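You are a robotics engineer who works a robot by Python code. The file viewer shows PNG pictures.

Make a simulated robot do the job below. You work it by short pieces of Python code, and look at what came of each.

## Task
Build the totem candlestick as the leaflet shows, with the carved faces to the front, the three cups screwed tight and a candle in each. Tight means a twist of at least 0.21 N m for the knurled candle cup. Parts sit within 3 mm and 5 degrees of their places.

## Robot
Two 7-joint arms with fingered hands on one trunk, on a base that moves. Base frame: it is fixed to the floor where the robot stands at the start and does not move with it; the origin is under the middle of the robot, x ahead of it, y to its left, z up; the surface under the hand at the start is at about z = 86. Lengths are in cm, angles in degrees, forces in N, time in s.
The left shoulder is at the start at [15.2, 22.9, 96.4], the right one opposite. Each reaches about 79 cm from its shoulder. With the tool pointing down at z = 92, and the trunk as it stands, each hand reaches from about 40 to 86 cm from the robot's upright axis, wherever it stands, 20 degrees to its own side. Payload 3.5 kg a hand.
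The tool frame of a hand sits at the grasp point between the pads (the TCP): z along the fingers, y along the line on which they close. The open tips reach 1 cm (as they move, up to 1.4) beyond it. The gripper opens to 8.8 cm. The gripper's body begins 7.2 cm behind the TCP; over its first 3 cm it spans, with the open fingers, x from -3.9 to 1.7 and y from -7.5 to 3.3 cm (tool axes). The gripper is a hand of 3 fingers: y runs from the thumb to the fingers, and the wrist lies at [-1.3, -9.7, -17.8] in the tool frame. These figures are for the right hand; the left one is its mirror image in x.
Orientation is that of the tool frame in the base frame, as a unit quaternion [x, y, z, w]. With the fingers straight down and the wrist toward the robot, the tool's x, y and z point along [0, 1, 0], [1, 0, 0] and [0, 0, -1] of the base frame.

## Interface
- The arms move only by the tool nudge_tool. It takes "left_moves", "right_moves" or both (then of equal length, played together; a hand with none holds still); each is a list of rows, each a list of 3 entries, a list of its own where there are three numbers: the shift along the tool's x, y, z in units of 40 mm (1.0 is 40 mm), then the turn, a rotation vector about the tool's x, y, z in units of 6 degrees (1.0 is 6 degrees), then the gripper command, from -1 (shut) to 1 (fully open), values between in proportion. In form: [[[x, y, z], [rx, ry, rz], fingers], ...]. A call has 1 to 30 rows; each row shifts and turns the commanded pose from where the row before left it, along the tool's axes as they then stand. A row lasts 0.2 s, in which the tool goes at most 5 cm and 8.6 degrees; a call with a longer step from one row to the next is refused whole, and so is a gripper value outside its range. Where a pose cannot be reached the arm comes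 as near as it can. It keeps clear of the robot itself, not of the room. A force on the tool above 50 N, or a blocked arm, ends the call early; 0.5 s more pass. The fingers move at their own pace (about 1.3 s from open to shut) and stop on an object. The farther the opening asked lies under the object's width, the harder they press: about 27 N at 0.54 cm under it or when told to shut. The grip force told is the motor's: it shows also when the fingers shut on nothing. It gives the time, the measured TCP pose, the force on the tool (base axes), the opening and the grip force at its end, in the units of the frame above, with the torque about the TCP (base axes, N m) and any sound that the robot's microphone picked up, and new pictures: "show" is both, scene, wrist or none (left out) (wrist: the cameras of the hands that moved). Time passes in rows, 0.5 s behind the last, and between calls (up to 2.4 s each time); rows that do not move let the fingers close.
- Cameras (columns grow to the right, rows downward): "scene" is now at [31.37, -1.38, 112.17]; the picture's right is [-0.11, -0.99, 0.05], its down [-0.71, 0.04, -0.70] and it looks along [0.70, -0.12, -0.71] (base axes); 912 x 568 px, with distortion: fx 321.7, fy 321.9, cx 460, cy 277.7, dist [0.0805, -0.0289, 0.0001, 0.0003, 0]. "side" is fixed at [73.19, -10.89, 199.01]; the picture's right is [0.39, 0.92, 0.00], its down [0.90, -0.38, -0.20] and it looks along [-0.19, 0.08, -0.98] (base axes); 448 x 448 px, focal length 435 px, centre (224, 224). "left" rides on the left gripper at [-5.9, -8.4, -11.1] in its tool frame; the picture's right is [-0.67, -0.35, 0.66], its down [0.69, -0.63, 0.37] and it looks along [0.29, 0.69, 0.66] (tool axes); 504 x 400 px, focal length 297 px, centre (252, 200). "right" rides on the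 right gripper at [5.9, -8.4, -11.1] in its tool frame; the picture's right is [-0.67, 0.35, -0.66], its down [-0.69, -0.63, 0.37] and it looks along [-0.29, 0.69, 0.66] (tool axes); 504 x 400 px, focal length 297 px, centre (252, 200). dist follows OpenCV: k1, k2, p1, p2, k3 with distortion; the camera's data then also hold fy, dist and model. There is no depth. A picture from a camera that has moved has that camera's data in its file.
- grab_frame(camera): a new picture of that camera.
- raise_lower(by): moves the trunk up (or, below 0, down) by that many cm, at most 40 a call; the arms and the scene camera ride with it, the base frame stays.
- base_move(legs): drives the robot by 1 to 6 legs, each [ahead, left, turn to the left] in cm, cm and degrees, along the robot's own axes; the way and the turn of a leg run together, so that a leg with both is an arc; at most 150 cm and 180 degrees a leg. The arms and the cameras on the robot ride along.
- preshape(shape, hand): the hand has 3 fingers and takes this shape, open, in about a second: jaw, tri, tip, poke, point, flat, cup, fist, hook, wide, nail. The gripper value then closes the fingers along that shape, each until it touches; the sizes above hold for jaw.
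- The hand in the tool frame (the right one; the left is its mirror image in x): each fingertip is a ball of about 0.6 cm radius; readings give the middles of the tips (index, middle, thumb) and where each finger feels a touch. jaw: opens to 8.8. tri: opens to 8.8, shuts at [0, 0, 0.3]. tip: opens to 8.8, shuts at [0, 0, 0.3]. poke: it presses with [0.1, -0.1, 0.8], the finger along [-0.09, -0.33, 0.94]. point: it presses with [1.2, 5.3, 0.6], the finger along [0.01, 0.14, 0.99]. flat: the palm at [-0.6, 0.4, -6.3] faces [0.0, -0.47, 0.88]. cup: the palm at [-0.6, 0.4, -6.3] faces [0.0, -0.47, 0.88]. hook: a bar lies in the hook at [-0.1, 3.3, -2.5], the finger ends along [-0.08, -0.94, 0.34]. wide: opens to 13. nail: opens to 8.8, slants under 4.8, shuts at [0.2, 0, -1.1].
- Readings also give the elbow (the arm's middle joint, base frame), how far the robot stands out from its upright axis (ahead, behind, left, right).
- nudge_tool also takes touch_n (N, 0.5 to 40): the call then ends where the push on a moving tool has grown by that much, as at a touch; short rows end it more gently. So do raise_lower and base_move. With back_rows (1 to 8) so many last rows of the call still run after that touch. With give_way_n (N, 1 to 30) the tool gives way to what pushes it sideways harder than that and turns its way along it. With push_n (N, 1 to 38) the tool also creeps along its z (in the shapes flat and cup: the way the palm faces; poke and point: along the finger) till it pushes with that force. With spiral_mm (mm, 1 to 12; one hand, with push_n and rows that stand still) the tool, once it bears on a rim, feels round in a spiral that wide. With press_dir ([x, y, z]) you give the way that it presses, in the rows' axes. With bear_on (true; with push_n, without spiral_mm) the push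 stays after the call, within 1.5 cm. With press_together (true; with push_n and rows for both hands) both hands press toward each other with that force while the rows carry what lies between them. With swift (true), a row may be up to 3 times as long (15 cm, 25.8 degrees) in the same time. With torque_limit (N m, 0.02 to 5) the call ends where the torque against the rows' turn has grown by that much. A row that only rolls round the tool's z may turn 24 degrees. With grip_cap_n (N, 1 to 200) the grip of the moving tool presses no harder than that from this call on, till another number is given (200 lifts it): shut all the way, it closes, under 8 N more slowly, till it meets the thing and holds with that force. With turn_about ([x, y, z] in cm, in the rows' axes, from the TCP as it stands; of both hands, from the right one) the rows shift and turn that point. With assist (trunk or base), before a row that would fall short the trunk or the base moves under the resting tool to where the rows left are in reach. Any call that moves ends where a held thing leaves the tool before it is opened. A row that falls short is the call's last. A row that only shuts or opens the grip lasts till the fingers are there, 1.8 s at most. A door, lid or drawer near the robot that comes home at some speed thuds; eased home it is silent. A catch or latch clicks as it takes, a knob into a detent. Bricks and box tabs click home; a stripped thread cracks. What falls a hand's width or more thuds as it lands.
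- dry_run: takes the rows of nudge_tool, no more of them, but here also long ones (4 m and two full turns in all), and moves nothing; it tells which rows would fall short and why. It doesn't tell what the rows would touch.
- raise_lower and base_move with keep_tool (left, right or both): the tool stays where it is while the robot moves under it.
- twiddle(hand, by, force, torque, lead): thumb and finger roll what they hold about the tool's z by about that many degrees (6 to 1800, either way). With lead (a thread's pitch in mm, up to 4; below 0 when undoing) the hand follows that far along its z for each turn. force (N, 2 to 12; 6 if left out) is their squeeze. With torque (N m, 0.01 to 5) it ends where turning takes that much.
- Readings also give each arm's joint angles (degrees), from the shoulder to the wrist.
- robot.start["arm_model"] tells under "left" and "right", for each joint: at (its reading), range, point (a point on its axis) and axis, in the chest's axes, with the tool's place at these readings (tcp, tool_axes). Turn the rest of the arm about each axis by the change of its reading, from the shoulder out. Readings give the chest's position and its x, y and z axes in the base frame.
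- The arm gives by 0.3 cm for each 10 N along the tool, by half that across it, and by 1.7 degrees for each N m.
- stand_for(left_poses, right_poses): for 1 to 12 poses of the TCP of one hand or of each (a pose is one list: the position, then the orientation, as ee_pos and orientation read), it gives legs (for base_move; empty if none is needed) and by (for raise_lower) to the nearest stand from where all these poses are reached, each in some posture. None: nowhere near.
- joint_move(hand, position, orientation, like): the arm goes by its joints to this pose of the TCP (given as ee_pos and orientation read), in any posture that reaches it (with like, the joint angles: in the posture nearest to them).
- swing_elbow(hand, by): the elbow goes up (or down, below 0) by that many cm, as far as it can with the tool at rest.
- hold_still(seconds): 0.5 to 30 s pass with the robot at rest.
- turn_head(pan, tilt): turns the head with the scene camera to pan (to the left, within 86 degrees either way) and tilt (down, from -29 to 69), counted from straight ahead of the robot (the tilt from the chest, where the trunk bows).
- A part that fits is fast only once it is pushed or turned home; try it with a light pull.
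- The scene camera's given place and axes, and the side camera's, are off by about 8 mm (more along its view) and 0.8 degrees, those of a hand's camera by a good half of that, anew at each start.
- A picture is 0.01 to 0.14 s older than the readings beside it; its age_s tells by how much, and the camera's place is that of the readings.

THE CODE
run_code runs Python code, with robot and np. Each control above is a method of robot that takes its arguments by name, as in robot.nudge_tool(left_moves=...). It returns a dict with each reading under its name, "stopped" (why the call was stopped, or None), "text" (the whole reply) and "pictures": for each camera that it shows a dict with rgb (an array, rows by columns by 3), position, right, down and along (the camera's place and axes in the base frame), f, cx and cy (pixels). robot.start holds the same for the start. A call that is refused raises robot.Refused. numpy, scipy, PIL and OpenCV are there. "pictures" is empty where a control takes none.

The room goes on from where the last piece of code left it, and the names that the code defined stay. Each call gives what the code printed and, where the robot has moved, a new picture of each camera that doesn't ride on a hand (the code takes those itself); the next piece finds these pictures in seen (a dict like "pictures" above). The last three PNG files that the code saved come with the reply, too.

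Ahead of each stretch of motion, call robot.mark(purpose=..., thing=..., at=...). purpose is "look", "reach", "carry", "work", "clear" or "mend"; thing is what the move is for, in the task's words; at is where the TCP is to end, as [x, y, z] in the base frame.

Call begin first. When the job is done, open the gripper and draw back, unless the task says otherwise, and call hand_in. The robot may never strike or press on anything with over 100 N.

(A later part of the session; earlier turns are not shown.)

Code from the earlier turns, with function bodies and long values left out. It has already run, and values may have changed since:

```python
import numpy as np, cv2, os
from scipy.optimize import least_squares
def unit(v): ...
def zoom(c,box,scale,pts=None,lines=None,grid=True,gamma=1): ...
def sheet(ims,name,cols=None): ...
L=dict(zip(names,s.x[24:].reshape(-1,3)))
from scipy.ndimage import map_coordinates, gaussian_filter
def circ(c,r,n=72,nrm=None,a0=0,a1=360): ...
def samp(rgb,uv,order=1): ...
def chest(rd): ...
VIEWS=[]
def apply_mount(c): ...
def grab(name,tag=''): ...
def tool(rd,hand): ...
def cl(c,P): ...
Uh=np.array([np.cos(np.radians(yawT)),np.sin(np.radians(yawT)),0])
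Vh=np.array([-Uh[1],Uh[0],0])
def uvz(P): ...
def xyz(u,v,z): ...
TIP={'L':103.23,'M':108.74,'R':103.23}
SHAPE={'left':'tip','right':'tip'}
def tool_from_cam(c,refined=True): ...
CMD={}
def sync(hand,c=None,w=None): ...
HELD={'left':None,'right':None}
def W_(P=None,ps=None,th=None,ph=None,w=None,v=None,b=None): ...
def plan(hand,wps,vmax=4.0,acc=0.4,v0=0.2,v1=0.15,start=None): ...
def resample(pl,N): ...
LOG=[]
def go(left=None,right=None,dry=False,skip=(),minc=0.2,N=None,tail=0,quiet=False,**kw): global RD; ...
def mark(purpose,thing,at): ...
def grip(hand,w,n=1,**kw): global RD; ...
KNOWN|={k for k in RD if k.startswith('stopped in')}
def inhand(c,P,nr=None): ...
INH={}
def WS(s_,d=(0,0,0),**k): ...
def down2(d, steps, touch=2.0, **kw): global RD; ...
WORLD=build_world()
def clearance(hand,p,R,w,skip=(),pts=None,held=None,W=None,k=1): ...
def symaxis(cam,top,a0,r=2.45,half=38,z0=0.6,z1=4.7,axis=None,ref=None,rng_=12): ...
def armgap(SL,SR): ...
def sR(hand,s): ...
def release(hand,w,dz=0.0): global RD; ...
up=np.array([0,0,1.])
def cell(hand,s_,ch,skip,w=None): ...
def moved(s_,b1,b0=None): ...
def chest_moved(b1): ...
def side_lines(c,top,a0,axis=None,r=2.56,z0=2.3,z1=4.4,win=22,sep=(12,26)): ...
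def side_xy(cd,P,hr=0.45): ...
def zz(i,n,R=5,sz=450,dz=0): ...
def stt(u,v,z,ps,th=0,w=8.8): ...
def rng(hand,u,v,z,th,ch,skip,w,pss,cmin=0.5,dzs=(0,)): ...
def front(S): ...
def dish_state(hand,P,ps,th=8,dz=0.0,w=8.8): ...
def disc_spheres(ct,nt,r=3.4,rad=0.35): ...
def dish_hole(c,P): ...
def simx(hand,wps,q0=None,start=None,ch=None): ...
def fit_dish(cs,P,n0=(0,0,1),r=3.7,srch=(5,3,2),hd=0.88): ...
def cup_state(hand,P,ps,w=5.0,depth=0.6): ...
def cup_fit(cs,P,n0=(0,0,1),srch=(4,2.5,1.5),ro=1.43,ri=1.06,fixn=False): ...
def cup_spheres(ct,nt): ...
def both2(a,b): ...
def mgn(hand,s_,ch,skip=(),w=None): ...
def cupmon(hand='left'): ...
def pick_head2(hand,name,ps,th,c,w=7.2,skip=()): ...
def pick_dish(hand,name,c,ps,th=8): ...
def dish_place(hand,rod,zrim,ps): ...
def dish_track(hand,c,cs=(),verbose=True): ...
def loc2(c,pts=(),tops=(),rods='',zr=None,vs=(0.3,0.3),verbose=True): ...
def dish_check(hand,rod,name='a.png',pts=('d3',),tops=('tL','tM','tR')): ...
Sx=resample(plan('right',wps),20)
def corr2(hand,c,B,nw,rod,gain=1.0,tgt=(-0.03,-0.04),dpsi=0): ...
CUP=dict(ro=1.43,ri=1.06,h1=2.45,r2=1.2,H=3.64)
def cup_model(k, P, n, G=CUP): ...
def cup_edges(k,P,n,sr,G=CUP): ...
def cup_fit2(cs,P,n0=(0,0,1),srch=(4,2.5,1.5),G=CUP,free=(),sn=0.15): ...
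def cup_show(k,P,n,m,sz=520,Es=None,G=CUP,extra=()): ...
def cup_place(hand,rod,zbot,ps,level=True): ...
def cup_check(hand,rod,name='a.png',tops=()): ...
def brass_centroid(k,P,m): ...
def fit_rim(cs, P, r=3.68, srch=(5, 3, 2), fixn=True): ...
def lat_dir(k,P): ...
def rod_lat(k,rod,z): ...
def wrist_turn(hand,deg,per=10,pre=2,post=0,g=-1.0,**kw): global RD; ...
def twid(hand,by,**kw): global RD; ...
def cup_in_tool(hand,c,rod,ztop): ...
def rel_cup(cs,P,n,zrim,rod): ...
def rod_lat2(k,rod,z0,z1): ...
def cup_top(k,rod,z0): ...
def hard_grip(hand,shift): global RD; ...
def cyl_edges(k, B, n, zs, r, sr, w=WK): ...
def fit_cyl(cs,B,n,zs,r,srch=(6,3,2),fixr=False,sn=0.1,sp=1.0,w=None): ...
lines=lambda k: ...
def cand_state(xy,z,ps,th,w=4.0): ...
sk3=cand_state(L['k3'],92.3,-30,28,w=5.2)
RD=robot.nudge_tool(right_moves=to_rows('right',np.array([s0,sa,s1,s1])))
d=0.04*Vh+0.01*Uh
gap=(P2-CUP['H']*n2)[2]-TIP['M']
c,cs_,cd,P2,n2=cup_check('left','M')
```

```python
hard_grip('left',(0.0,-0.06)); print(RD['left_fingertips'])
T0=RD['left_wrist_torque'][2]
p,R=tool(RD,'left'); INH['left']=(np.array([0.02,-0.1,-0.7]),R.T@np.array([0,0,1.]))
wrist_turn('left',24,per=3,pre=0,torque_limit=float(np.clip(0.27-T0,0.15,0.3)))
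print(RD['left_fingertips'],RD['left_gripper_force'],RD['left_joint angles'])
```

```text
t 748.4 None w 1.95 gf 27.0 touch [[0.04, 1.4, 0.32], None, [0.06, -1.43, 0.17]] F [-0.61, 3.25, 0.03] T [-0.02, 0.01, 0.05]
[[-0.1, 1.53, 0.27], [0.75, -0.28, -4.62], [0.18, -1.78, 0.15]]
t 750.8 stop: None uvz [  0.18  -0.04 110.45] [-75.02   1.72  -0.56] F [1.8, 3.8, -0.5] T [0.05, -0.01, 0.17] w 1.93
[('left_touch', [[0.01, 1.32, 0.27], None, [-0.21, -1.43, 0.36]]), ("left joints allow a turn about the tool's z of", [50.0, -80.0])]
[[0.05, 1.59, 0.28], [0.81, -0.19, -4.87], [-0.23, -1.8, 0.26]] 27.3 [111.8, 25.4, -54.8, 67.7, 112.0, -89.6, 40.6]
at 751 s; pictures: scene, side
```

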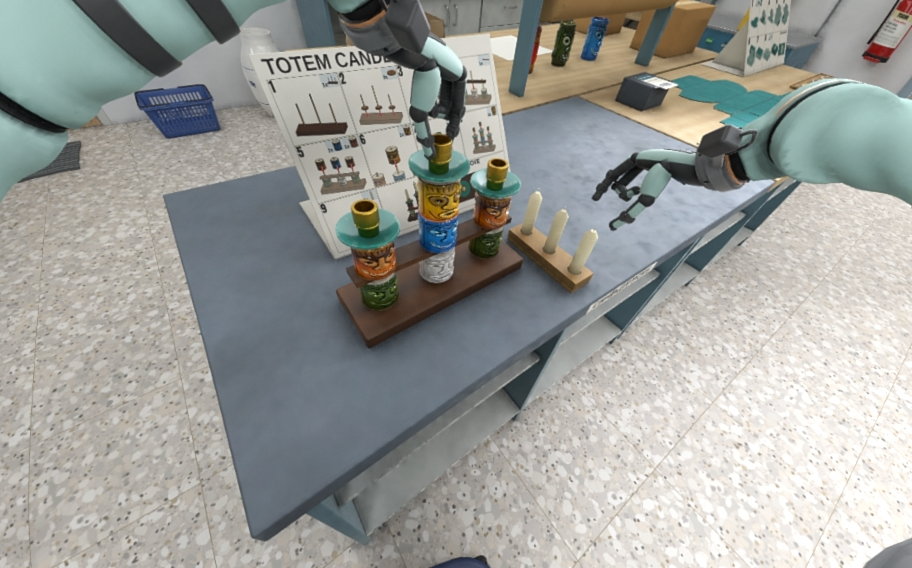

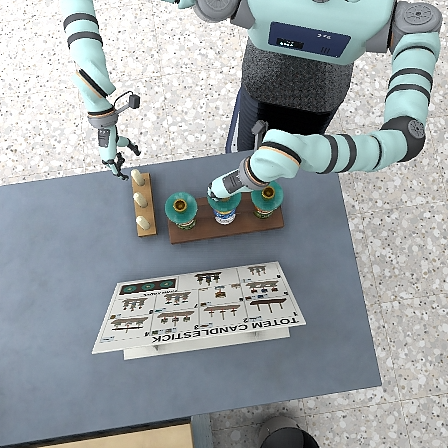

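```python
p,R=tool(RD,'left'); F=np.array(RD['left_wrist_force']); sh=R.T@(unit(np.r_[F[:2],0])*0.08); ax=-(R.T@np.array([0,0,1.])); rv=(ax*3/6).tolist()
rows=[[(sh/8).tolist(),rv,-1.0]]*2+[[[0,0,0],rv,-1.0]]*8
RD=robot.nudge_tool(left_moves=rows,turn_about=[0.0,-0.08,0.3],torque_limit=0.11); LOG.append(RD['text']); CMD['left'][3]-=20; sync('left',w=0)
print(RD['clock'],RD['stopped'],CMD['left'][3:6],'F',RD['left_wrist_force'],'T',RD['left_wrist_torque'],[(k,RD[k]) for k in RD if k not in KNOWN])
```

```text
753.4 None [-104.78    2.03   -0.4 ] F [1.5, 3.2, -0.2] T [0.02, 0.02, 0.25] [('left_touch', [[-0.05, 1.36, 0.25], None, [-0.02, -1.51, 0.29]]), ("left joints allow a turn about the tool's z of", [10.0, -110.0])]
at 753 s; pictures: scene, side
```

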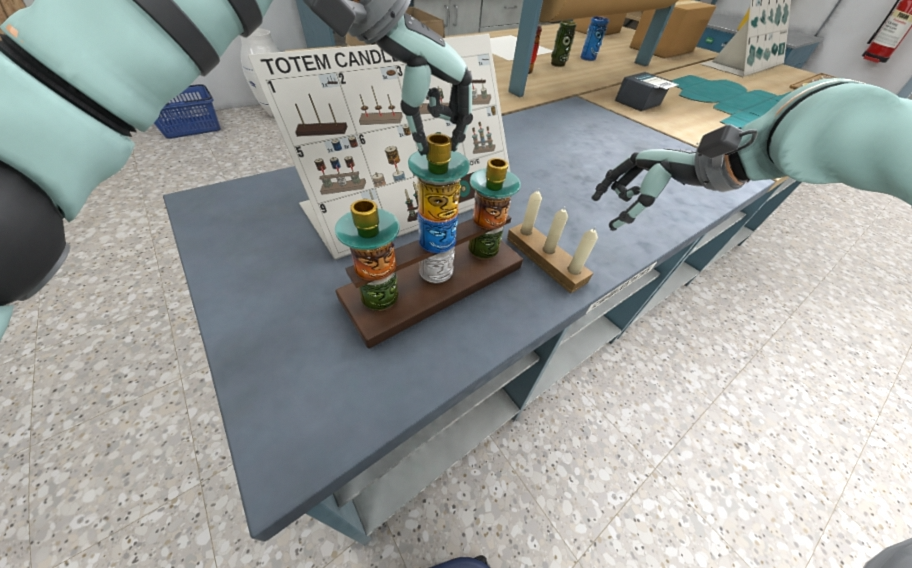

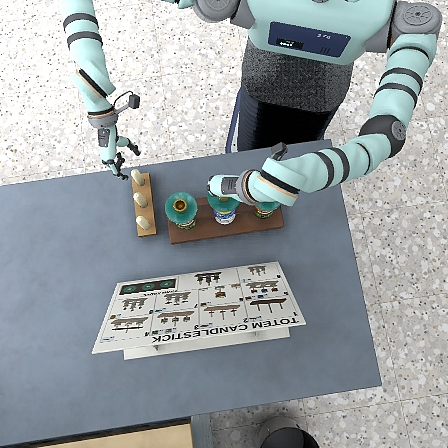

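```python
p,R=tool(RD,'left'); ax=-(R.T@np.array([0,0,1.])); rv=(ax*3/6).tolist()
RD=robot.nudge_tool(left_moves=[[[0,0,0],rv,-1.0]]*3,turn_about=[0.0,-0.08,0.3],torque_limit=0.08); LOG.append(RD['text']); CMD['left'][3]-=9; sync('left',w=0)
print(RD['clock'],RD['stopped'],CMD['left'][3:6],'F',RD['left_wrist_force'],'T',RD['left_wrist_torque'],RD['left_joint angles'],[(k,RD[k]) for k in RD if k not in KNOWN])
RD=robot.hold_still(seconds=0.5); print(RD['left_wrist_torque'],RD['left_mean force'])
c=grab('left','M tight'); cs2=grab('scene','M tight'); loc2(c); loc2(cs2)
k7=[v for v in VIEWS if v.tag=='dM on'][-1]
for k in (k7,cs2):
    print([symaxis(k,np.r_[xyz(-0.07,v_,0)[:2],z],0,r=2.7)[:2] for v_,z in ((9.95,101.45),(-0.05,107.0),(-0.05,101.45),(-10.03,101.45))])
u=cs2.proj(xyz(0,0,97))
sheet([zoom(k,(u[0]-115,u[1]-105,u[0]+105,u[1]+115),3.2) for k in (k7,cs2)],'a.png')
```

```text
754.4 None [-114.36    1.98   -0.57] F [0.4, 2.3, 1.2] T [0.05, -0.02, 0.29] [112.6, 14.1, -42.0, 39.7, 132.9, -107.9, -4.9] [('left_touch', [[-0.05, 1.26, 0.29], None, [0.08, -1.54, 0.29]]), ("left joints allow a turn about the tool's z of", [10.0, -110.0])]
[0.05, 0.02, 0.24] [1.71, 3.33, 1.33]
left M tight dv [ 0.02  0.06 -0.    0.06  0.    0.03] n 12 rms 0.21
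scene M tight dv [-0.06  0.05  0.03  0.02  0.05 -0.04] n 18 rms 0.18
[(np.float64(-1.2), np.float64(0.72)), (np.float64(-1.0), np.float64(0.59)), (np.float64(-1.3), np.float64(0.45)), (np.float64(0.5), np.float64(0.56))]
[(np.float64(-1.9), np.float64(0.71)), (np.float64(-0.8), np.float64(0.63)), (np.float64(0.2), np.float64(0.52)), (np.float64(1.4), np.float64(0.53))]
at 755 s; pictures: scene, side, a.png
```

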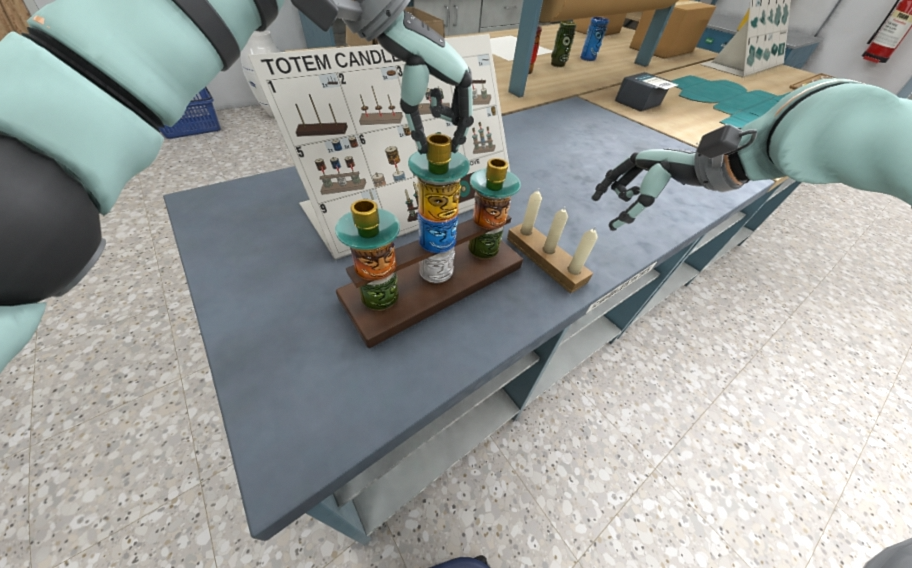

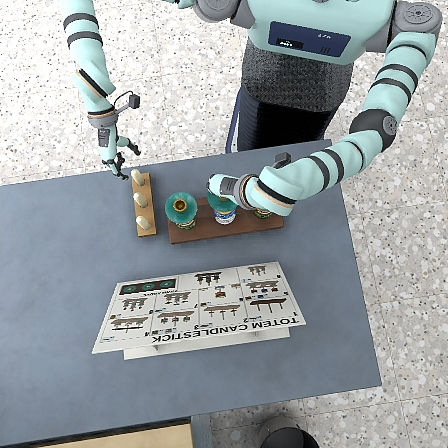

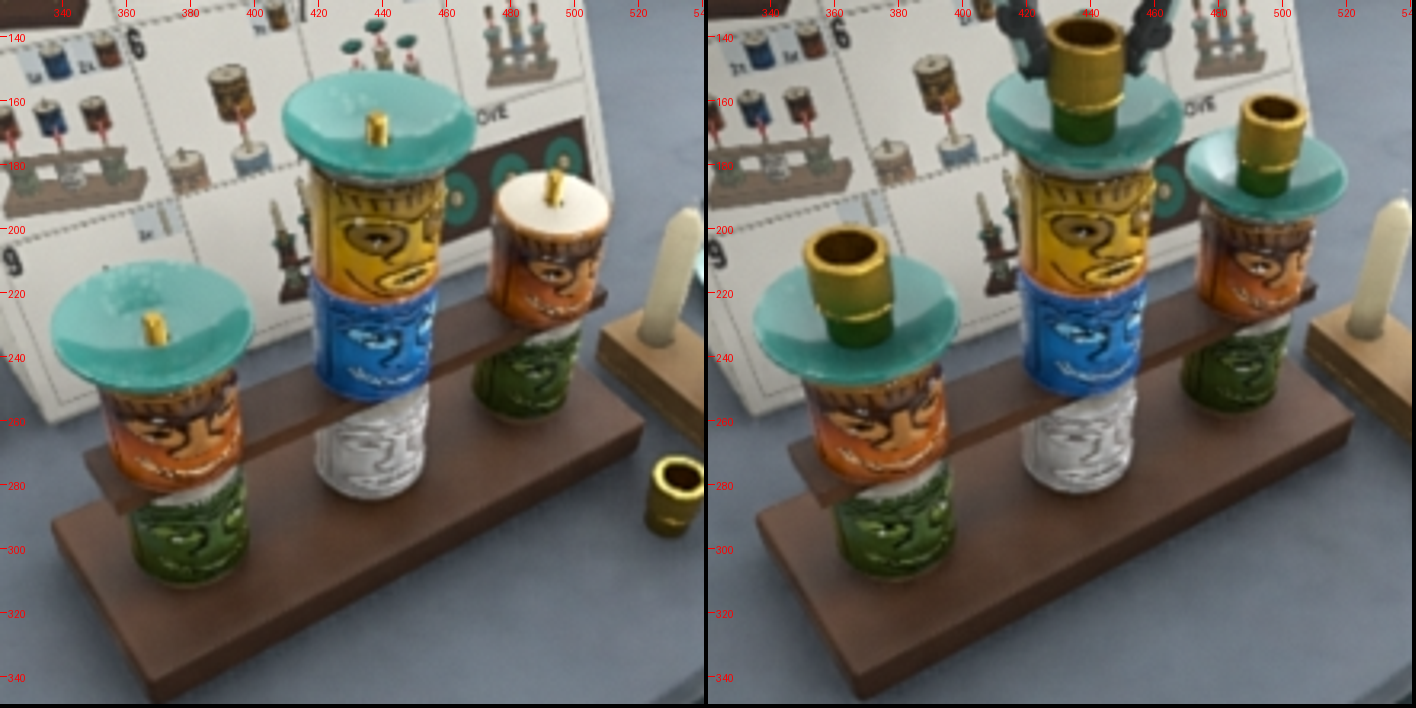

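```python
WORLD['cM']=('cyl',L['rodM'][:2].copy(),1.45,107.5,111.1); HELD['left']=None
mark('clear','candle cup',xyz(-6,41,114))
release('left',5.4)
mark('reach','candle',sk3[:3])
RD=robot.preshape(shape='jaw',hand='right'); SHAPE['right']='jaw'; CMD['right'][6]=8.8
cr=grab('right','k3 hover'); cs_=grab('scene'); p,R=tool_from_cam(cr)
def cand_locate(k,n):
    # the wick's foot (top of the cone) and the shaft, from one picture, candle upright
    o=fit_cyl([k],L[n],up,np.linspace(-2.5,3.6,24),1.05,fixr=True,sn=0.003,sp=0.5); return o
o=cand_locate(cr,'k3'); print(uvz(o[0]),o[2:5],'tool',uvz(p))
loc2(cr); print('tool localized',uvz(tool_from_cam(cr)[0]))
sheet([zoom(cr,(0,0,504,400),1.7,lines=sum([cyl_edges(cr,L[n],up,np.array([-3.4,4.2]),1.05,None) for n in ('k1','k2','k3')],[]))],'a.png')
```

```text
left released t 757.9 None w 5.62 F [0.1, 0.1, 0.0] []
[-11.54 -20.78  92.  ] (np.float64(1.0499878951554478), 0.16, 30) tool [-12.33 -20.41 101.44]
right k3 hover dv [-0.04 -0.01  0.15 -0.11 -0.03  0.01] n 13 rms 0.19
tool localized [-12.36 -20.46 101.61]
at 759 s; pictures: scene, side, a.png
```

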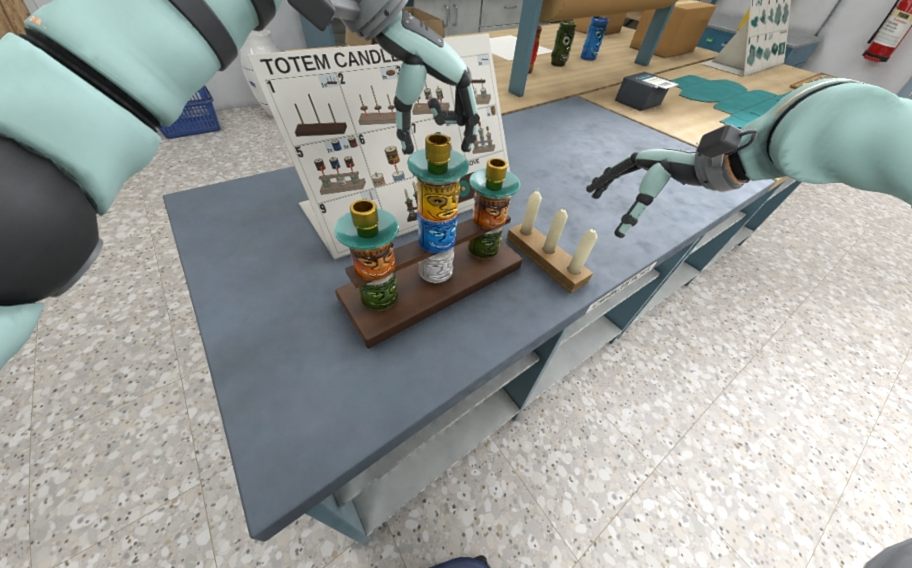

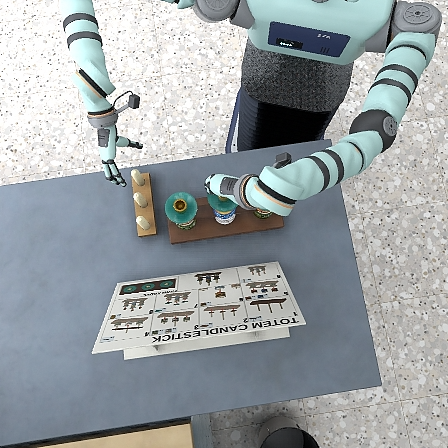

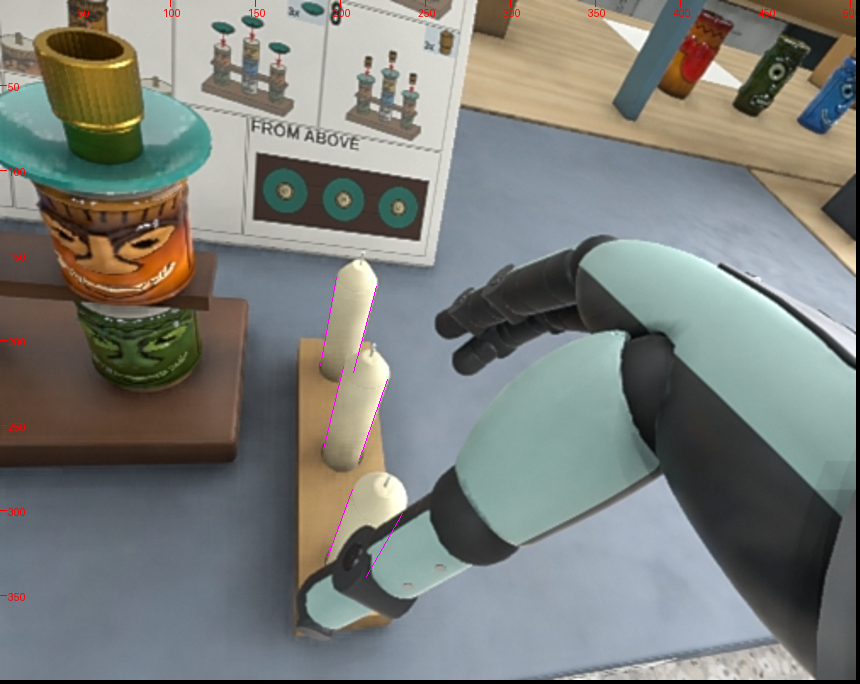

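```python
kref=[v for v in VIEWS if v.name=='right' and v.tag=='cup R'][0]; p,R=tool_from_cam(kref)
lines=[]
for th,z in ((28,92.0),(18,92.8),(10,93.4)):
    s_=cand_state(L['k3'],z+0.3,-30,th); Rs=sR('right',s_); B=Rs.T@(np.r_[L['k3'][:2],86.6]-s_[:3]); n=Rs.T@np.array([0,0,1.])
    Bw=p+R@B; nw=R@n; lines.append(cyl_edges(kref,Bw,nw,np.array([0,9.6]),1.05,None)+[cl(kref,circ(Bw,1.05,nrm=nw)),cl(kref,circ(Bw+nw*11.5,0.15,nrm=nw))])
    own=clearance('right',s_[:3],Rs,2.2,(),None,None,W={'own':('cyl',L['k3'][:2],1.05,96.0,96.8),'w':('cyl',L['k3'][:2],0.3,97,98.2)},k=2)
    print(th,z,own,mgn('right',s_,chest(RD),('table','k3','wick3'),4.0),[mgn('right',cand_state(L['rod'+r],zz+z-92,-30,th),chest(RD),('table',),4.0) for r,zz in (('L',109.3),('M',117.5))])
sheet([zoom(kref,(130,130,350,370),2.6,lines=l) for l in lines],'a.png')
```

```text
28 92.0 [(1.0, 'own', 15), (1.8, 'w', 17)]  32/j4 q6 -79  1.9k2   [' 31/j4 q6 -90  2.9cL  ', ' 43/j4 q6 -97  5.6cM  ']
18 92.8 [(0.8, 'own', 5), (1.4, 'w', 17)]  29/j4 q6 -85  1.6k2   [' 36/j4 q6 -98  3.8cL  ', ' 47/j5 q6-106  6.5cM  ']
10 93.4 [(0.7, 'own', 4), (1.5, 'w', 7)]  27/j4 q6 -89  1.4k2   [' 41/j4 q6-105  4.4dM  ', ' 43/j5 q6-112  7.2cM  ']
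at 759 s; pictures: a.png
```

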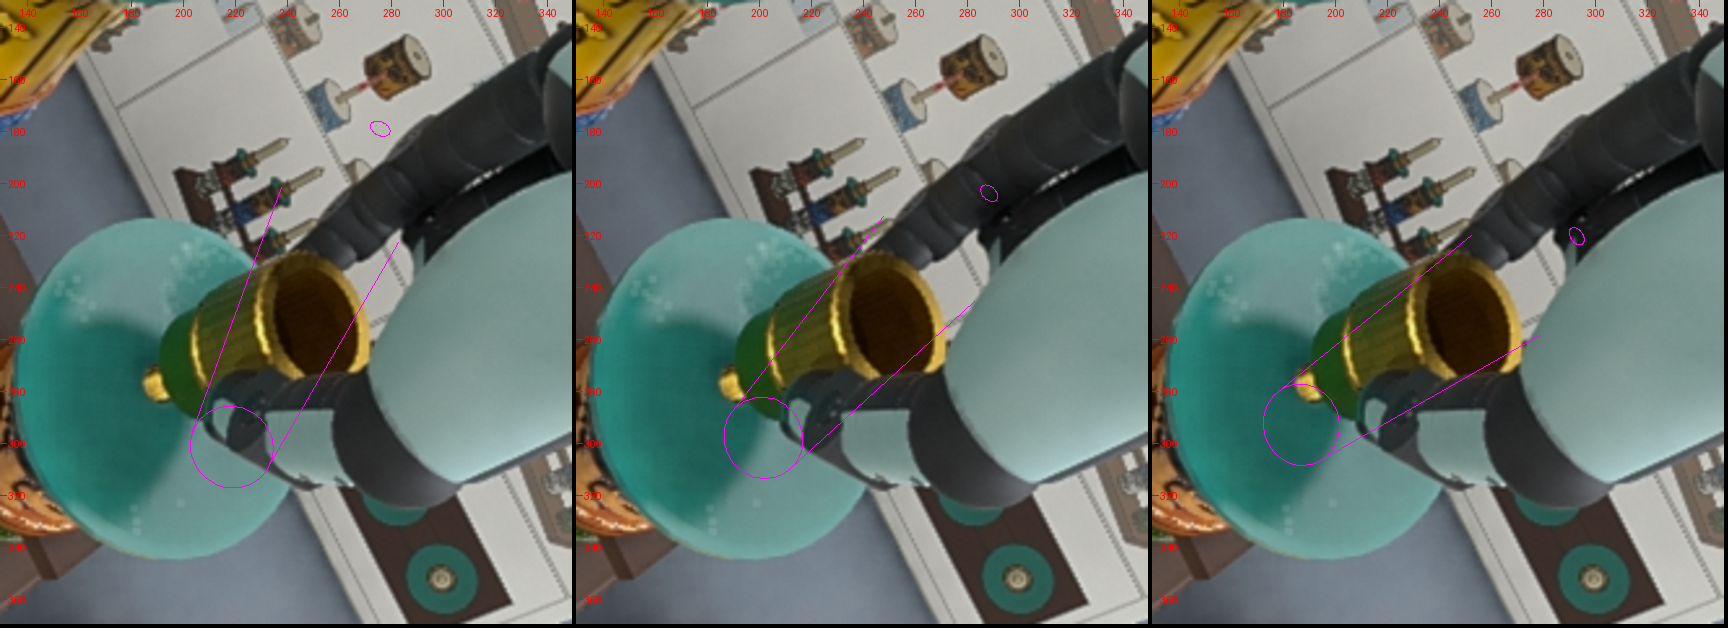

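```python
TH=23; ZP=92.4
pl_=tool_from_cam(cr)[0]; off=(pl_-CMD['right'][:3])*0.7; print('off',off@Uh,off@Vh,off[2]); CMD['right'][:3]+=off
sk=cand_state(L['k3'],ZP,-30,TH,w=4.2)
print(clearance('right',sk[:3],sR('right',sk),2.2,(),None,None,W={'own':('cyl',L['k3'][:2],1.05,96.0,96.8),'w':('cyl',L['k3'][:2],0.3,97,98.2)},k=2))
wr=[WS(sk,(0,0,6.5),w=4.6,v=1.2,b=1.5),WS(sk,w=4.2,v=1.5)]
s0=CMD['left'].copy()
wl=[WS(s0,(0,0,3.5),ps=-108,v=2,b=2) if False else W_(s0[:3]+[0,0,3.5],v=2,b=2),W_(xyz(-3,40,114),ps=-68,th=0,ph=0)]
print(simx('left',wl)[0])
go(left=wl,right=wr,skip=('table',),minc=0.3,tail=1)
cr=grab('right','k3 pre'); cs_=grab('scene'); loc2(cr); loc2(cs_)
o=fit_cyl([cr,cs_],L['k3'],up,np.linspace(-2.8,3.6,24),1.05,fixr=True,sn=0.02,sp=0.3); print(uvz(o[0]),np.degrees([o[1]@Uh,o[1]@Vh]),o[2:5],'in tool',inhand(cr,np.r_[o[0][:2],ZP])[0],RD['right_fingertips'])
u=cs_.proj(L['k3'])
sheet([zoom(cr,(130,130,350,370),2.8,lines=cyl_edges(cr,o[0],o[1],np.array([-3.4,4.2]),1.05,None)),zoom(cs_,(u[0]-50,u[1]-55,u[0]+50,u[1]+45),6.7,lines=cyl_edges(cs_,o[0],o[1],np.array([-3.4,4.2]),1.05,None))],'a.png')
```

```text
off -0.20476563950955676 0.10646944529280242 -0.01869238850457151
[(0.9, 'own', 15), (1.5, 'w', 18)]
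elb min [ -1.  50. 116.] end [-15.  73. 119.] mg [14.  5.] e 0.0 q [ 74. 102. -20. 121. 150. -92.  31.]
left rows 14 clear [(0.9, 'dM', 0, 0), (1.3, 'cM', 0, 1), (7.7, 'cL', 10, 6), (14.7, 'dL', 10, 9)] ik 0.01 q [ 74. 102. -20. 121. 150. -92.  31.]
right rows 14 clear [(1.1, 'k3', 0, 9), (2.6, 'wick2', 10, 3)] ik 0.02 q [ 66. 103. -63. 115.  93. -38.  66.]
left t 762.9 uvz [ -2.78  40.06 113.93] ang [-68.38  -0.34  -0.14] w 5.62 gf 0.0 dev [ 0.23  0.   -0.07 -0.38 -0.34 -0.14] F [0.1, 0.2, 0.0] T [0.0, 0.01, 0.0] q [75.7, 103.2, -22.6, 121.0, 150.0, -90.8, 30.3]
right t 762.9 uvz [-12.24 -20.58  92.78] ang [-30.51  22.88  -0.3 ] w 4.23 gf 0.1 dev [-0.19  0.05  0.05 -0.51 -0.12 -0.3 ] F [-0.4, 0.7, -0.3] T [0.0, -0.04, 0.03] q [64.7, 104.0, -62.2, 116.4, 92.4, -37.9, 67.7]
   left joints allow a turn about the tool's z of : [20.0, -90.0]
   right joints allow a turn about the tool's z of : [90.0, 0.0]
right k3 pre dv [ 0.06 -0.02  0.03 -0.07 -0.05  0.02] n 3 rms 0.35
scene  dv [-0.07  0.07  0.01  0.01  0.02 -0.04] n 28 rms 0.16
[-12.06 -20.59  92.  ] [ 0.46 -0.2 ] (np.float64(1.050254927265275), 0.14, 80) in tool [-0.2   0.03  0.33] [[0.47, 2.67, 0.36], [-0.88, 2.67, 0.41], [-0.02, -2.78, 0.28]]
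at 763 s; pictures: scene, side, a.png
```

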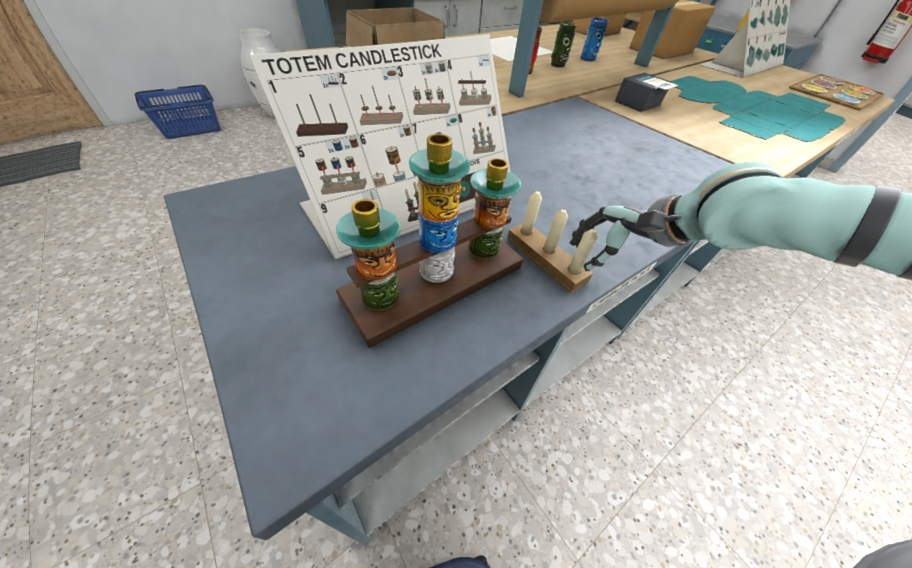

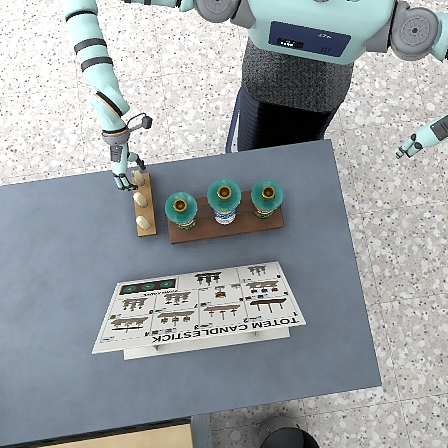

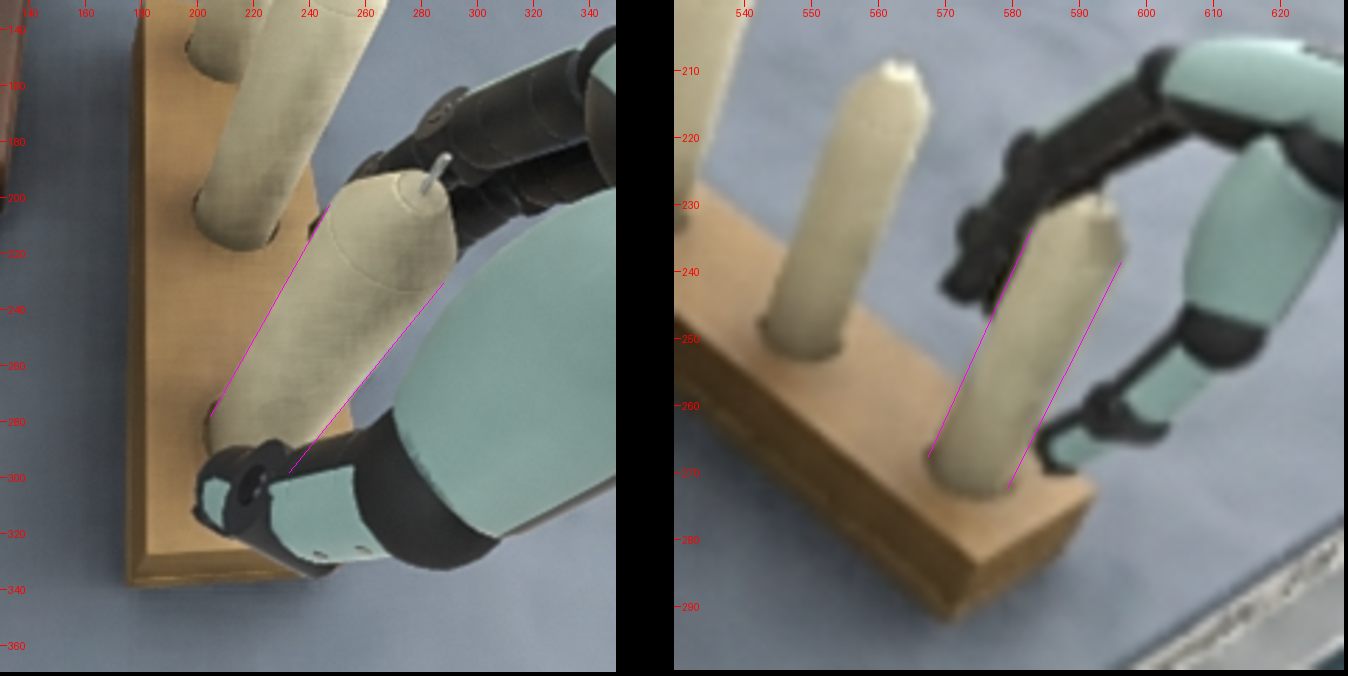

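```python
grip('right',0,n=2,grip_cap_n=9)
cg=grab('right','k3 gripped'); cg.dv=cr.dv.copy(); apply_mount(cg)
og=fit_cyl([cg,cs_],L['k3'],up,np.linspace(-1.5,3.6,24),1.05,fixr=True,sn=0.02,sp=0.3); print(uvz(og[0]),np.degrees([og[1]@Uh,og[1]@Vh]),og[2:5])
INH['right']=inhand(cg,og[0],og[1])     # point of the axis that stood at z=92
def cand_spheres(ct,nt,z0=-5.4): return np.array([np.r_[ct+nt*z,r] for z,r in [(z,1.05) for z in np.linspace(z0+0.8,4,8)]+[(5.6,0.6)]])
HELD['right']=cand_spheres(*INH['right']); WORLD.pop('k3'); WORLD.pop('wick3')
mark('carry','candle',xyz(0,10,111))
s0=CMD['right'].copy()
go(right=[WS(s0,(0,0,2.4),v=0.6,b=0.3),WS(s0,(0,0,5),v=1.5)],skip=('table','rack'))
c=grab('right','k3 lifted'); cs_=grab('scene'); loc2(c); loc2(cs_); p,R=tool_from_cam(c)
o=fit_cyl([c,cs_],p+R@INH['right'][0],R@INH['right'][1],np.linspace(-4,3.6,28),1.05,fixr=True,sn=0.05,sp=0.3); print(uvz(o[0]),np.degrees([o[1]@Uh,o[1]@Vh]),o[2:5],inhand(c,o[0],o[1]))
u=cs_.proj(o[0]-[0,0,2])
ln=lambda k:cyl_edges(k,o[0],o[1],np.array([-5.4,4.2]),1.05,None)+[cl(k,circ(o[0]-5.4*o[1],1.05,nrm=o[1]))]
sheet([zoom(c,(130,130,350,370),2.8,lines=ln(c)),zoom(cs_,(u[0]-50,u[1]-55,u[0]+50,u[1]+45),6.7,lines=ln(cs_))],'a.png')
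```

```text
right t 764.6 stop: None pos [34.18, -18.54, 92.77] w 1.29 gf 9.0 F [0.1, 0.5, 0.6] tips [[0.57, 1.25, 0.43], [-1.08, 1.12, 0.34], [-0.05, -1.48, 0.33]]
   left_mean force : [-0.02, -0.19, 0.24]
   right_mean force : [0.11, 0.1, 0.05]
   right_touch : [[0.41, 0.81, 0.34], [-0.86, 0.84, 0.41], [-0.05, -1.13, 0.2]]
[-12.11 -20.49  92.  ] [ 0.23 -0.53] (np.float64(1.0505516306856855), 0.26, 63)
right rows 6 clear [(2.4, 'k2', 13, 0)] ik 0.02 q [ 70. 105. -59. 114. 105. -46.  63.]
right t 766.3 uvz [-12.21 -20.39  97.75] ang [-30.65  22.77  -0.23] w 1.3 gf 8.9 dev [-0.11  0.23  0.02 -0.65 -0.23 -0.23] F [-0.9, 0.7, -0.5] T [-0.02, -0.03, 0.0] q [68.9, 106.5, -58.5, 115.8, 103.3, -45.4, 64.6]
   right_touch : [[0.5, 0.79, 0.28], [-0.66, 0.83, 0.39], [0.0, -1.1, 0.19]]
   right joints allow a turn about the tool's z of : [80.0, -10.0]
right k3 lifted dv [-0.05  0.02  0.02 -0.04  0.02  0.01] n 7 rms 0.12
scene  dv [-0.09  0.08  0.02  0.    0.02 -0.04] n 28 rms 0.17
[-12.24 -20.47  97.03] [-0.63 -0.37] (np.float64(1.049925917688671), 0.17, 73) (array([-0.26, -0.08,  0.73]), array([ 0.38, -0.  , -0.93]))
at 766 s; pictures: scene, side, a.png
```

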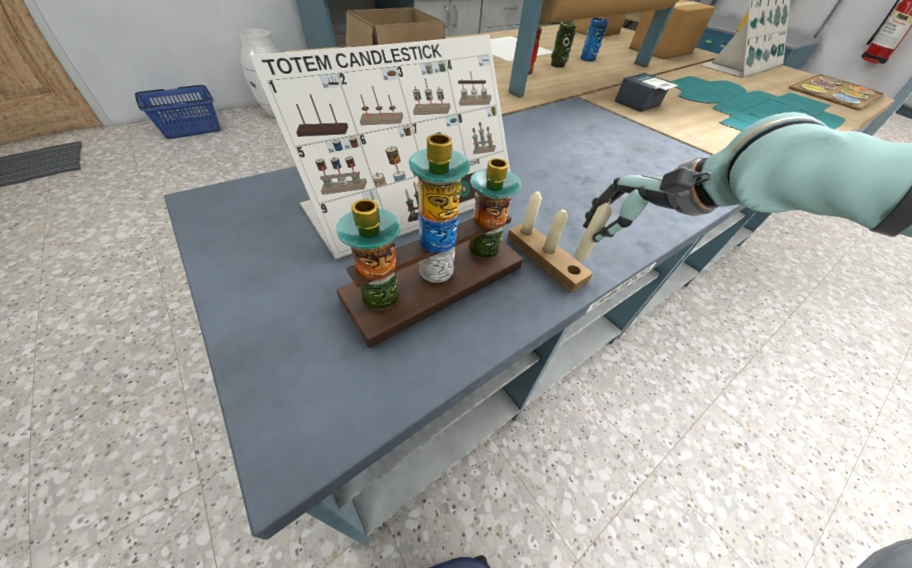

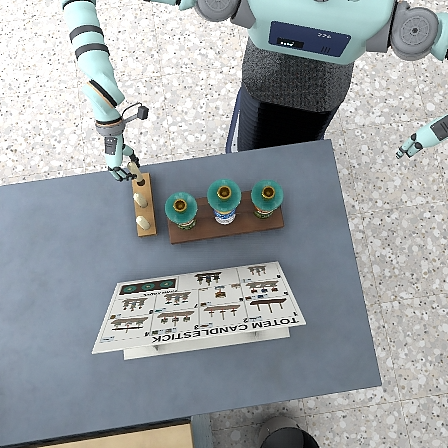

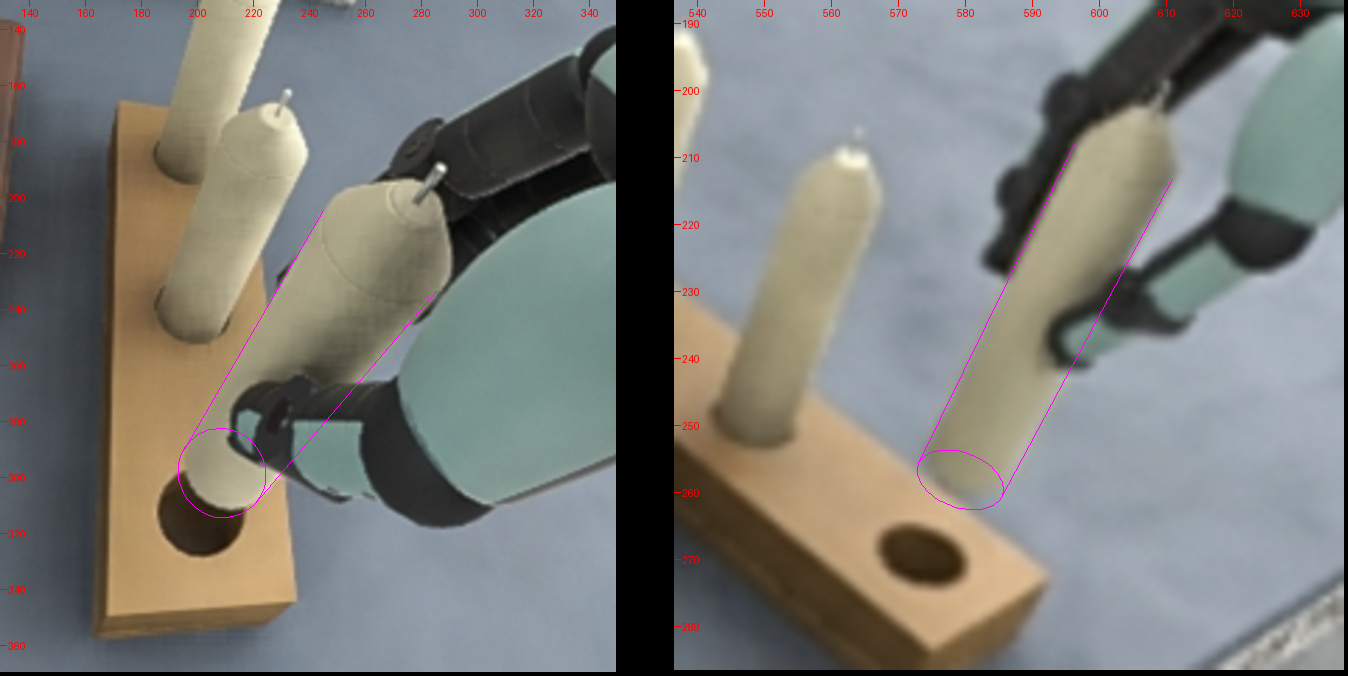

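```python
def fit_foot(cs,B,n,z0=-5.3,r0=0.92,fix=False,srch=(4,2.5,1.5)):
    # near arc of the foot's rim; the axis is given
    x=np.array([z0,r0,0,0.]); n=unit(n)
    def model(k,x):
        P=B+n*x[0]+np.r_[x[2:4],0]; v=k.p-P; e1=unit(v-n*(v@n)); e2=np.cross(n,e1); a=np.linspace(-1.45,1.45,25); return k.proj(P+x[1]*(np.outer(np.cos(a),e1)+np.outer(np.sin(a),e2))),k.proj(P)
    for sr in srch:
        O=[]
        for k in cs:
            uv,cen=model(k,x); t=np.gradient(uv,axis=0); nn=np.stack([t[:,1],-t[:,0]],1); nn/=np.linalg.norm(nn,axis=1,keepdims=True)
            if np.mean(np.sum((uv-cen)*nn,1))<0: nn=-nn
            s_r=sr*(0.6 if k.name=='scene' else 1); s=np.arange(-s_r-1,s_r+1.01,0.125); I=gaussian_filter(samp(k.rgb,uv[:,None,:]+s[None,:,None]*nn[:,None,:]),(0,4,0),mode='nearest'); g=np.linalg.norm(np.gradient(I,0.125,axis=1),axis=2); g[:,:8]=0; g[:,-8:]=0; j=g.argmax(1)
            O.append((uv+s[j][:,None]*nn,nn,(g.max(1)>4)&(j>8)&(j<len(s)-9)))
        f=lambda y:np.r_[np.concatenate([np.sum((model(k,y)[0]-e)*nn,1)[ok] for k,(e,nn,ok) in zip(cs,O)]),y[2:4]*(3 if fix else 30),(y[:2]-[z0,r0])*(30 if fix else 0.3)]
        x=least_squares(f,x,loss='cauchy',f_scale=0.3).x
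    return x,[model(k,x)[0] for k in cs],O
x,ls,O=fit_foot([c,cs_],o[0],o[1]); print(x)
for z in (-4.9,-4.5,-4,-3.5,-3,-2): 
    q_=fit_cyl([c,cs_],o[0],o[1],np.linspace(z-0.2,z+0.2,5),1.0,srch=(3,2),sn=1e-3,sp=1e-3); print(z,round(q_[2],3),q_[3:5])
ZF=x[0]; RF=x[1]
INH['right']=inhand(c,o[0],o[1])
def cand_place(rod,zbot,ps):
    ct,nt=INH['right']; a=least_squares(lambda a:(sR('right',[0,0,0,ps,*a])@nt)[:2]*57.3,[TH,0]).x
    return np.r_[np.r_[(L['rod'+rod]+CO[0]*Uh+CO[1]*Vh)[:2],zbot]-sR('right',[0,0,0,ps,*a])@(ct+ZF*nt),ps,a,0]
CO=(-0.08,0.0)
sq=cand_place('L',106.5,-25); s0=CMD['right'].copy()
wr=[W_(xyz(-12.5,-18,112),b=7),W_(xyz(-10,8,114.5),ps=-25,b=6),WS(sq,(0,0,1.8),b=1.5,v=3),WS(sq,v=1.2)]
print(simx('right',wr)[0]); Sx=resample(plan('right',wr),20); print('gap',armgap([CMD['left']]*21,Sx))
go(right=wr,skip=('table',),minc=0.4,tail=1)
def cand_check(rod,ztop,name='a.png'):
    c=grab('right','cand '+rod); cs_=grab('scene'); loc2(c); loc2(cs_); p,R=tool_from_cam(c); r0=uvz(L['rod'+rod])
    o=fit_cyl([c,cs_],p+R@INH['right'][0],R@INH['right'][1],np.linspace(-3.4,3.6,28),1.05,fixr=True,sn=0.05,sp=0.3); B=o[0]+ZF*o[1]
    print(' shaft: foot off',(uvz(B)-r0)[:2],'gap',round(B[2]-ztop,2),'tilt',np.degrees([o[1]@Uh,o[1]@Vh]),o[3:5],'in hand',inhand(c,o[0],o[1]))
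    oc=cup_fit2([c,cs_],np.r_[L['rod'+rod][:2],ztop],up,srch=(3,2,1.5),sn=0.003); print(' cup off',(uvz(oc[0])-r0)[:2],'z',round(oc[0][2],2),oc[2:4],' foot - cup',(uvz(B)-uvz(oc[0])))
    A=[];b=[]
    for k in (c,cs_):
        ok_=fit_cyl([k],o[0],o[1],np.linspace(-3.6,3.6,28),1.05,srch=(2,1.5),sn=0.02,sp=0.1); Bk=ok_[0]+ZF*ok_[1]; Ck=cup_fit2([k],oc[0],up,srch=(2,1.5),sn=0.003)[0]; t=lat_dir(k,B)
        ang=lambda X:((X-k.p)@t)/np.linalg.norm((X-k.p)[:2]); d_=(ang(Bk)-ang(Ck))*np.linalg.norm((B-k.p)[:2]); A.append([t@Uh,t@Vh]); b.append(d_); print('   ',k.name,np.round(A[-1],2),round(d_,3))
    INH['right']=inhand(c,o[0],o[1]); ims=[]
    for k,m in ((c,80),(cs_,50)):
        u=k.proj(B+o[1]*1.5); ims.append(zoom(k,(u[0]-m,u[1]-m,u[0]+m,u[1]+m),330/m,lines=cyl_edges(k,o[0],o[1],np.array([-3.6,4.2]),1.05,None)+[cl(k,circ(B,RF,nrm=o[1]))]+[k.proj(np.r_[X,X[:1]] if cl__ else X) for _,X,cl__ in cup_model(k,oc[0],up)],gamma=0.8))
    sheet(ims,name); return c,cs_,B,o[1],oc[0]
c,cs_,B,n2,Cc=cand_check('L',105.6)
```

```text
[-5.22  1.06  0.1  -0.16]
-4.9 1.052 (0.11, 19)
-4.5 1.063 (0.12, 19)
-4 1.061 (0.11, 19)
-3.5 1.057 (0.24, 16)
-3 1.028 (0.15, 20)
-2 1.053 (0.14, 17)
Traceback (most recent call last):
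  File "code286", line 26, in <module>
    wr=[W_(xyz(-12.5,-18,112),b=7),W_(xyz(-10,8,114.5),ps=-25,b=6),WS(sq,(0,0,1.8),b=1.5,v=3),WS(sq,v=1.2)]
           ~~~^^^^^^^^^^^^^^^
  File "code11", line 5, in xyz
    def xyz(u,v,z): return O+u*Uh+v*Vh+np.array([0,0,z])
                           ~^~~~~
ValueError: setting an array element with a sequence. The requested array has an inhomogeneous shape after 3 dimensions. The detected shape was (2, 3, 25) + inhomogeneous part.
at 766 s; pictures: none, as the robot has not moved
```

```python
O=np.r_[L['rodM'][:2],0.]
print(uvz(L['rodL']),uvz(L['k2']),uvz(L['rodR']))
import inspect
print(CMD, HELD, INH, SHAPE)
print(list(WORLD))
```

```text
[-0.01  9.99 89.5 ] [ -6.06 -20.6   92.  ] [ 0.01 -9.99 89.5 ]
{'left': array([ 57.97,  37.95, 114.  , -68.  ,   0.  ,   0.  ,   5.4 ]), 'right': array([ 34.37, -18.58,  97.73, -30.  ,  23.  ,   0.  ,   0.  ])} {'left': None, 'right': array([[-2.05, -0.14,  4.97,  1.05],
       [-1.58, -0.12,  3.83,  1.05],
       [-1.11, -0.1 ,  2.7 ,  1.05],
       [-0.64, -0.08,  1.56,  1.05],
       [-0.17, -0.07,  0.43,  1.05],
       [ 0.3 , -0.05, -0.71,  1.05],
       [ 0.77, -0.03, -1.84,  1.05],
       [ 1.24, -0.01, -2.98,  1.05],
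       [ 1.85,  0.01, -4.46,  0.6 ]])} {'left': (array([ 0.02, -0.1 , -0.7 ]), array([-0.03,  0.01, -1.  ])), 'right': (array([-0.26, -0.08,  0.73]), array([ 0.38, -0.  , -0.93]))} {'left': 'tip', 'right': 'jaw'}
['table', 'base', 'rodL', 'rodM', 'rodR', 'rack', 'k1', 'k2', 'leaf', 'foot', 'strut-21', 'strut3', 'wick1', 'wick2', 'wL', 'wR', 'wM', 'hR', 'hL', 'hM', 'bar', 'hR2', 'hL2', 'hM2', 'hM3', 'dL', 'dM', 'dR', 'cL', 'cR', 'cM']
at 766 s; pictures: none, as the robot has not moved
```

```python
sq=cand_place('L',106.5,-25)
print(sq, uvz(sq[:3]))
wr=[W_(xyz(-12.5,-18,112),b=7),W_(xyz(-10,8,114.5),ps=-25,b=6),WS(sq,(0,0,1.8),b=1.5,v=3),WS(sq,v=1.2)]
Sx=go(right=wr,skip=('table',),minc=0.4,tail=1,dry=True)
for s in Sx['right'][::2]: print(uvz(s[:3]),s[3:6])
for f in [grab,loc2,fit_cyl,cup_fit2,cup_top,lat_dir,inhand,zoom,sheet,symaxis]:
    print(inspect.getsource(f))
```

```text
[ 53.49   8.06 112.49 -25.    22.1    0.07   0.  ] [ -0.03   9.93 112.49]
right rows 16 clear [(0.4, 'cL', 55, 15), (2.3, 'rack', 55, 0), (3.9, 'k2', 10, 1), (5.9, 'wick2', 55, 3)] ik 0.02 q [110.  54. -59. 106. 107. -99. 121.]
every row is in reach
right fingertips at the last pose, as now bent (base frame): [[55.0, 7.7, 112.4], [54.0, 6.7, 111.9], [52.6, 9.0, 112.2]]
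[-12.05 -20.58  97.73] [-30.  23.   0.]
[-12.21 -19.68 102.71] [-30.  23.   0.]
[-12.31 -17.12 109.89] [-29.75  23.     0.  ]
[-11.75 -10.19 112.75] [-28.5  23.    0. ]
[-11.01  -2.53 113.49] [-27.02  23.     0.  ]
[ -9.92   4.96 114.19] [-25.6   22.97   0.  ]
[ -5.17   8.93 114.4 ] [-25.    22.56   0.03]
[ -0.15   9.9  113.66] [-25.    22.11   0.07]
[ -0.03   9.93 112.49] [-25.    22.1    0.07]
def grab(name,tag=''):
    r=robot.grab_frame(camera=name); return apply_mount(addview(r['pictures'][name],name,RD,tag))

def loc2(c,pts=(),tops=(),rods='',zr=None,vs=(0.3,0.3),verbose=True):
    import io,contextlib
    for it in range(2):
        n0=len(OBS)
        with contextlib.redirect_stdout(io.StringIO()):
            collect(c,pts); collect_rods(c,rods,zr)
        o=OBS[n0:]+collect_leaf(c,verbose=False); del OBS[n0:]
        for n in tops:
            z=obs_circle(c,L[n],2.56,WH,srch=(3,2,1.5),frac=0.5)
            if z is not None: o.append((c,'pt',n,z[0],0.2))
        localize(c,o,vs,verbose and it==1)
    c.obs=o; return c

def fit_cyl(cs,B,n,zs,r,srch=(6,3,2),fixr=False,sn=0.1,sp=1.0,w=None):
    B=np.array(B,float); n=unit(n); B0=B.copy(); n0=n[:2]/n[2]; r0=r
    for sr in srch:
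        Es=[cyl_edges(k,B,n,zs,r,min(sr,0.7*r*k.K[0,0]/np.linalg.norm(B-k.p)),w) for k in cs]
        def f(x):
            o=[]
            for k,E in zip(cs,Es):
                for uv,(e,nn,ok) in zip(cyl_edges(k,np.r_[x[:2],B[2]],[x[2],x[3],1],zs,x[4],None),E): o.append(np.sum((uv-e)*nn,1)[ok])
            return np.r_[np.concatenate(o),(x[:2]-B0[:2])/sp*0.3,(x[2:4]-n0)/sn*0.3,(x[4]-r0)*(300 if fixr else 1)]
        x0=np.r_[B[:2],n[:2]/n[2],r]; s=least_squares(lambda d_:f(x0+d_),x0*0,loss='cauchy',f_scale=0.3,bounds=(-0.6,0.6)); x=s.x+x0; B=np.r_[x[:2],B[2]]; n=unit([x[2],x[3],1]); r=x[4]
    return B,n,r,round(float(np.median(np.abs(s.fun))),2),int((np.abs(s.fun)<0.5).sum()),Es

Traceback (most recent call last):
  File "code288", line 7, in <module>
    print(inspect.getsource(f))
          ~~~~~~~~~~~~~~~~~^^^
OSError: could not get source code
at 766 s; pictures: scene, side
```

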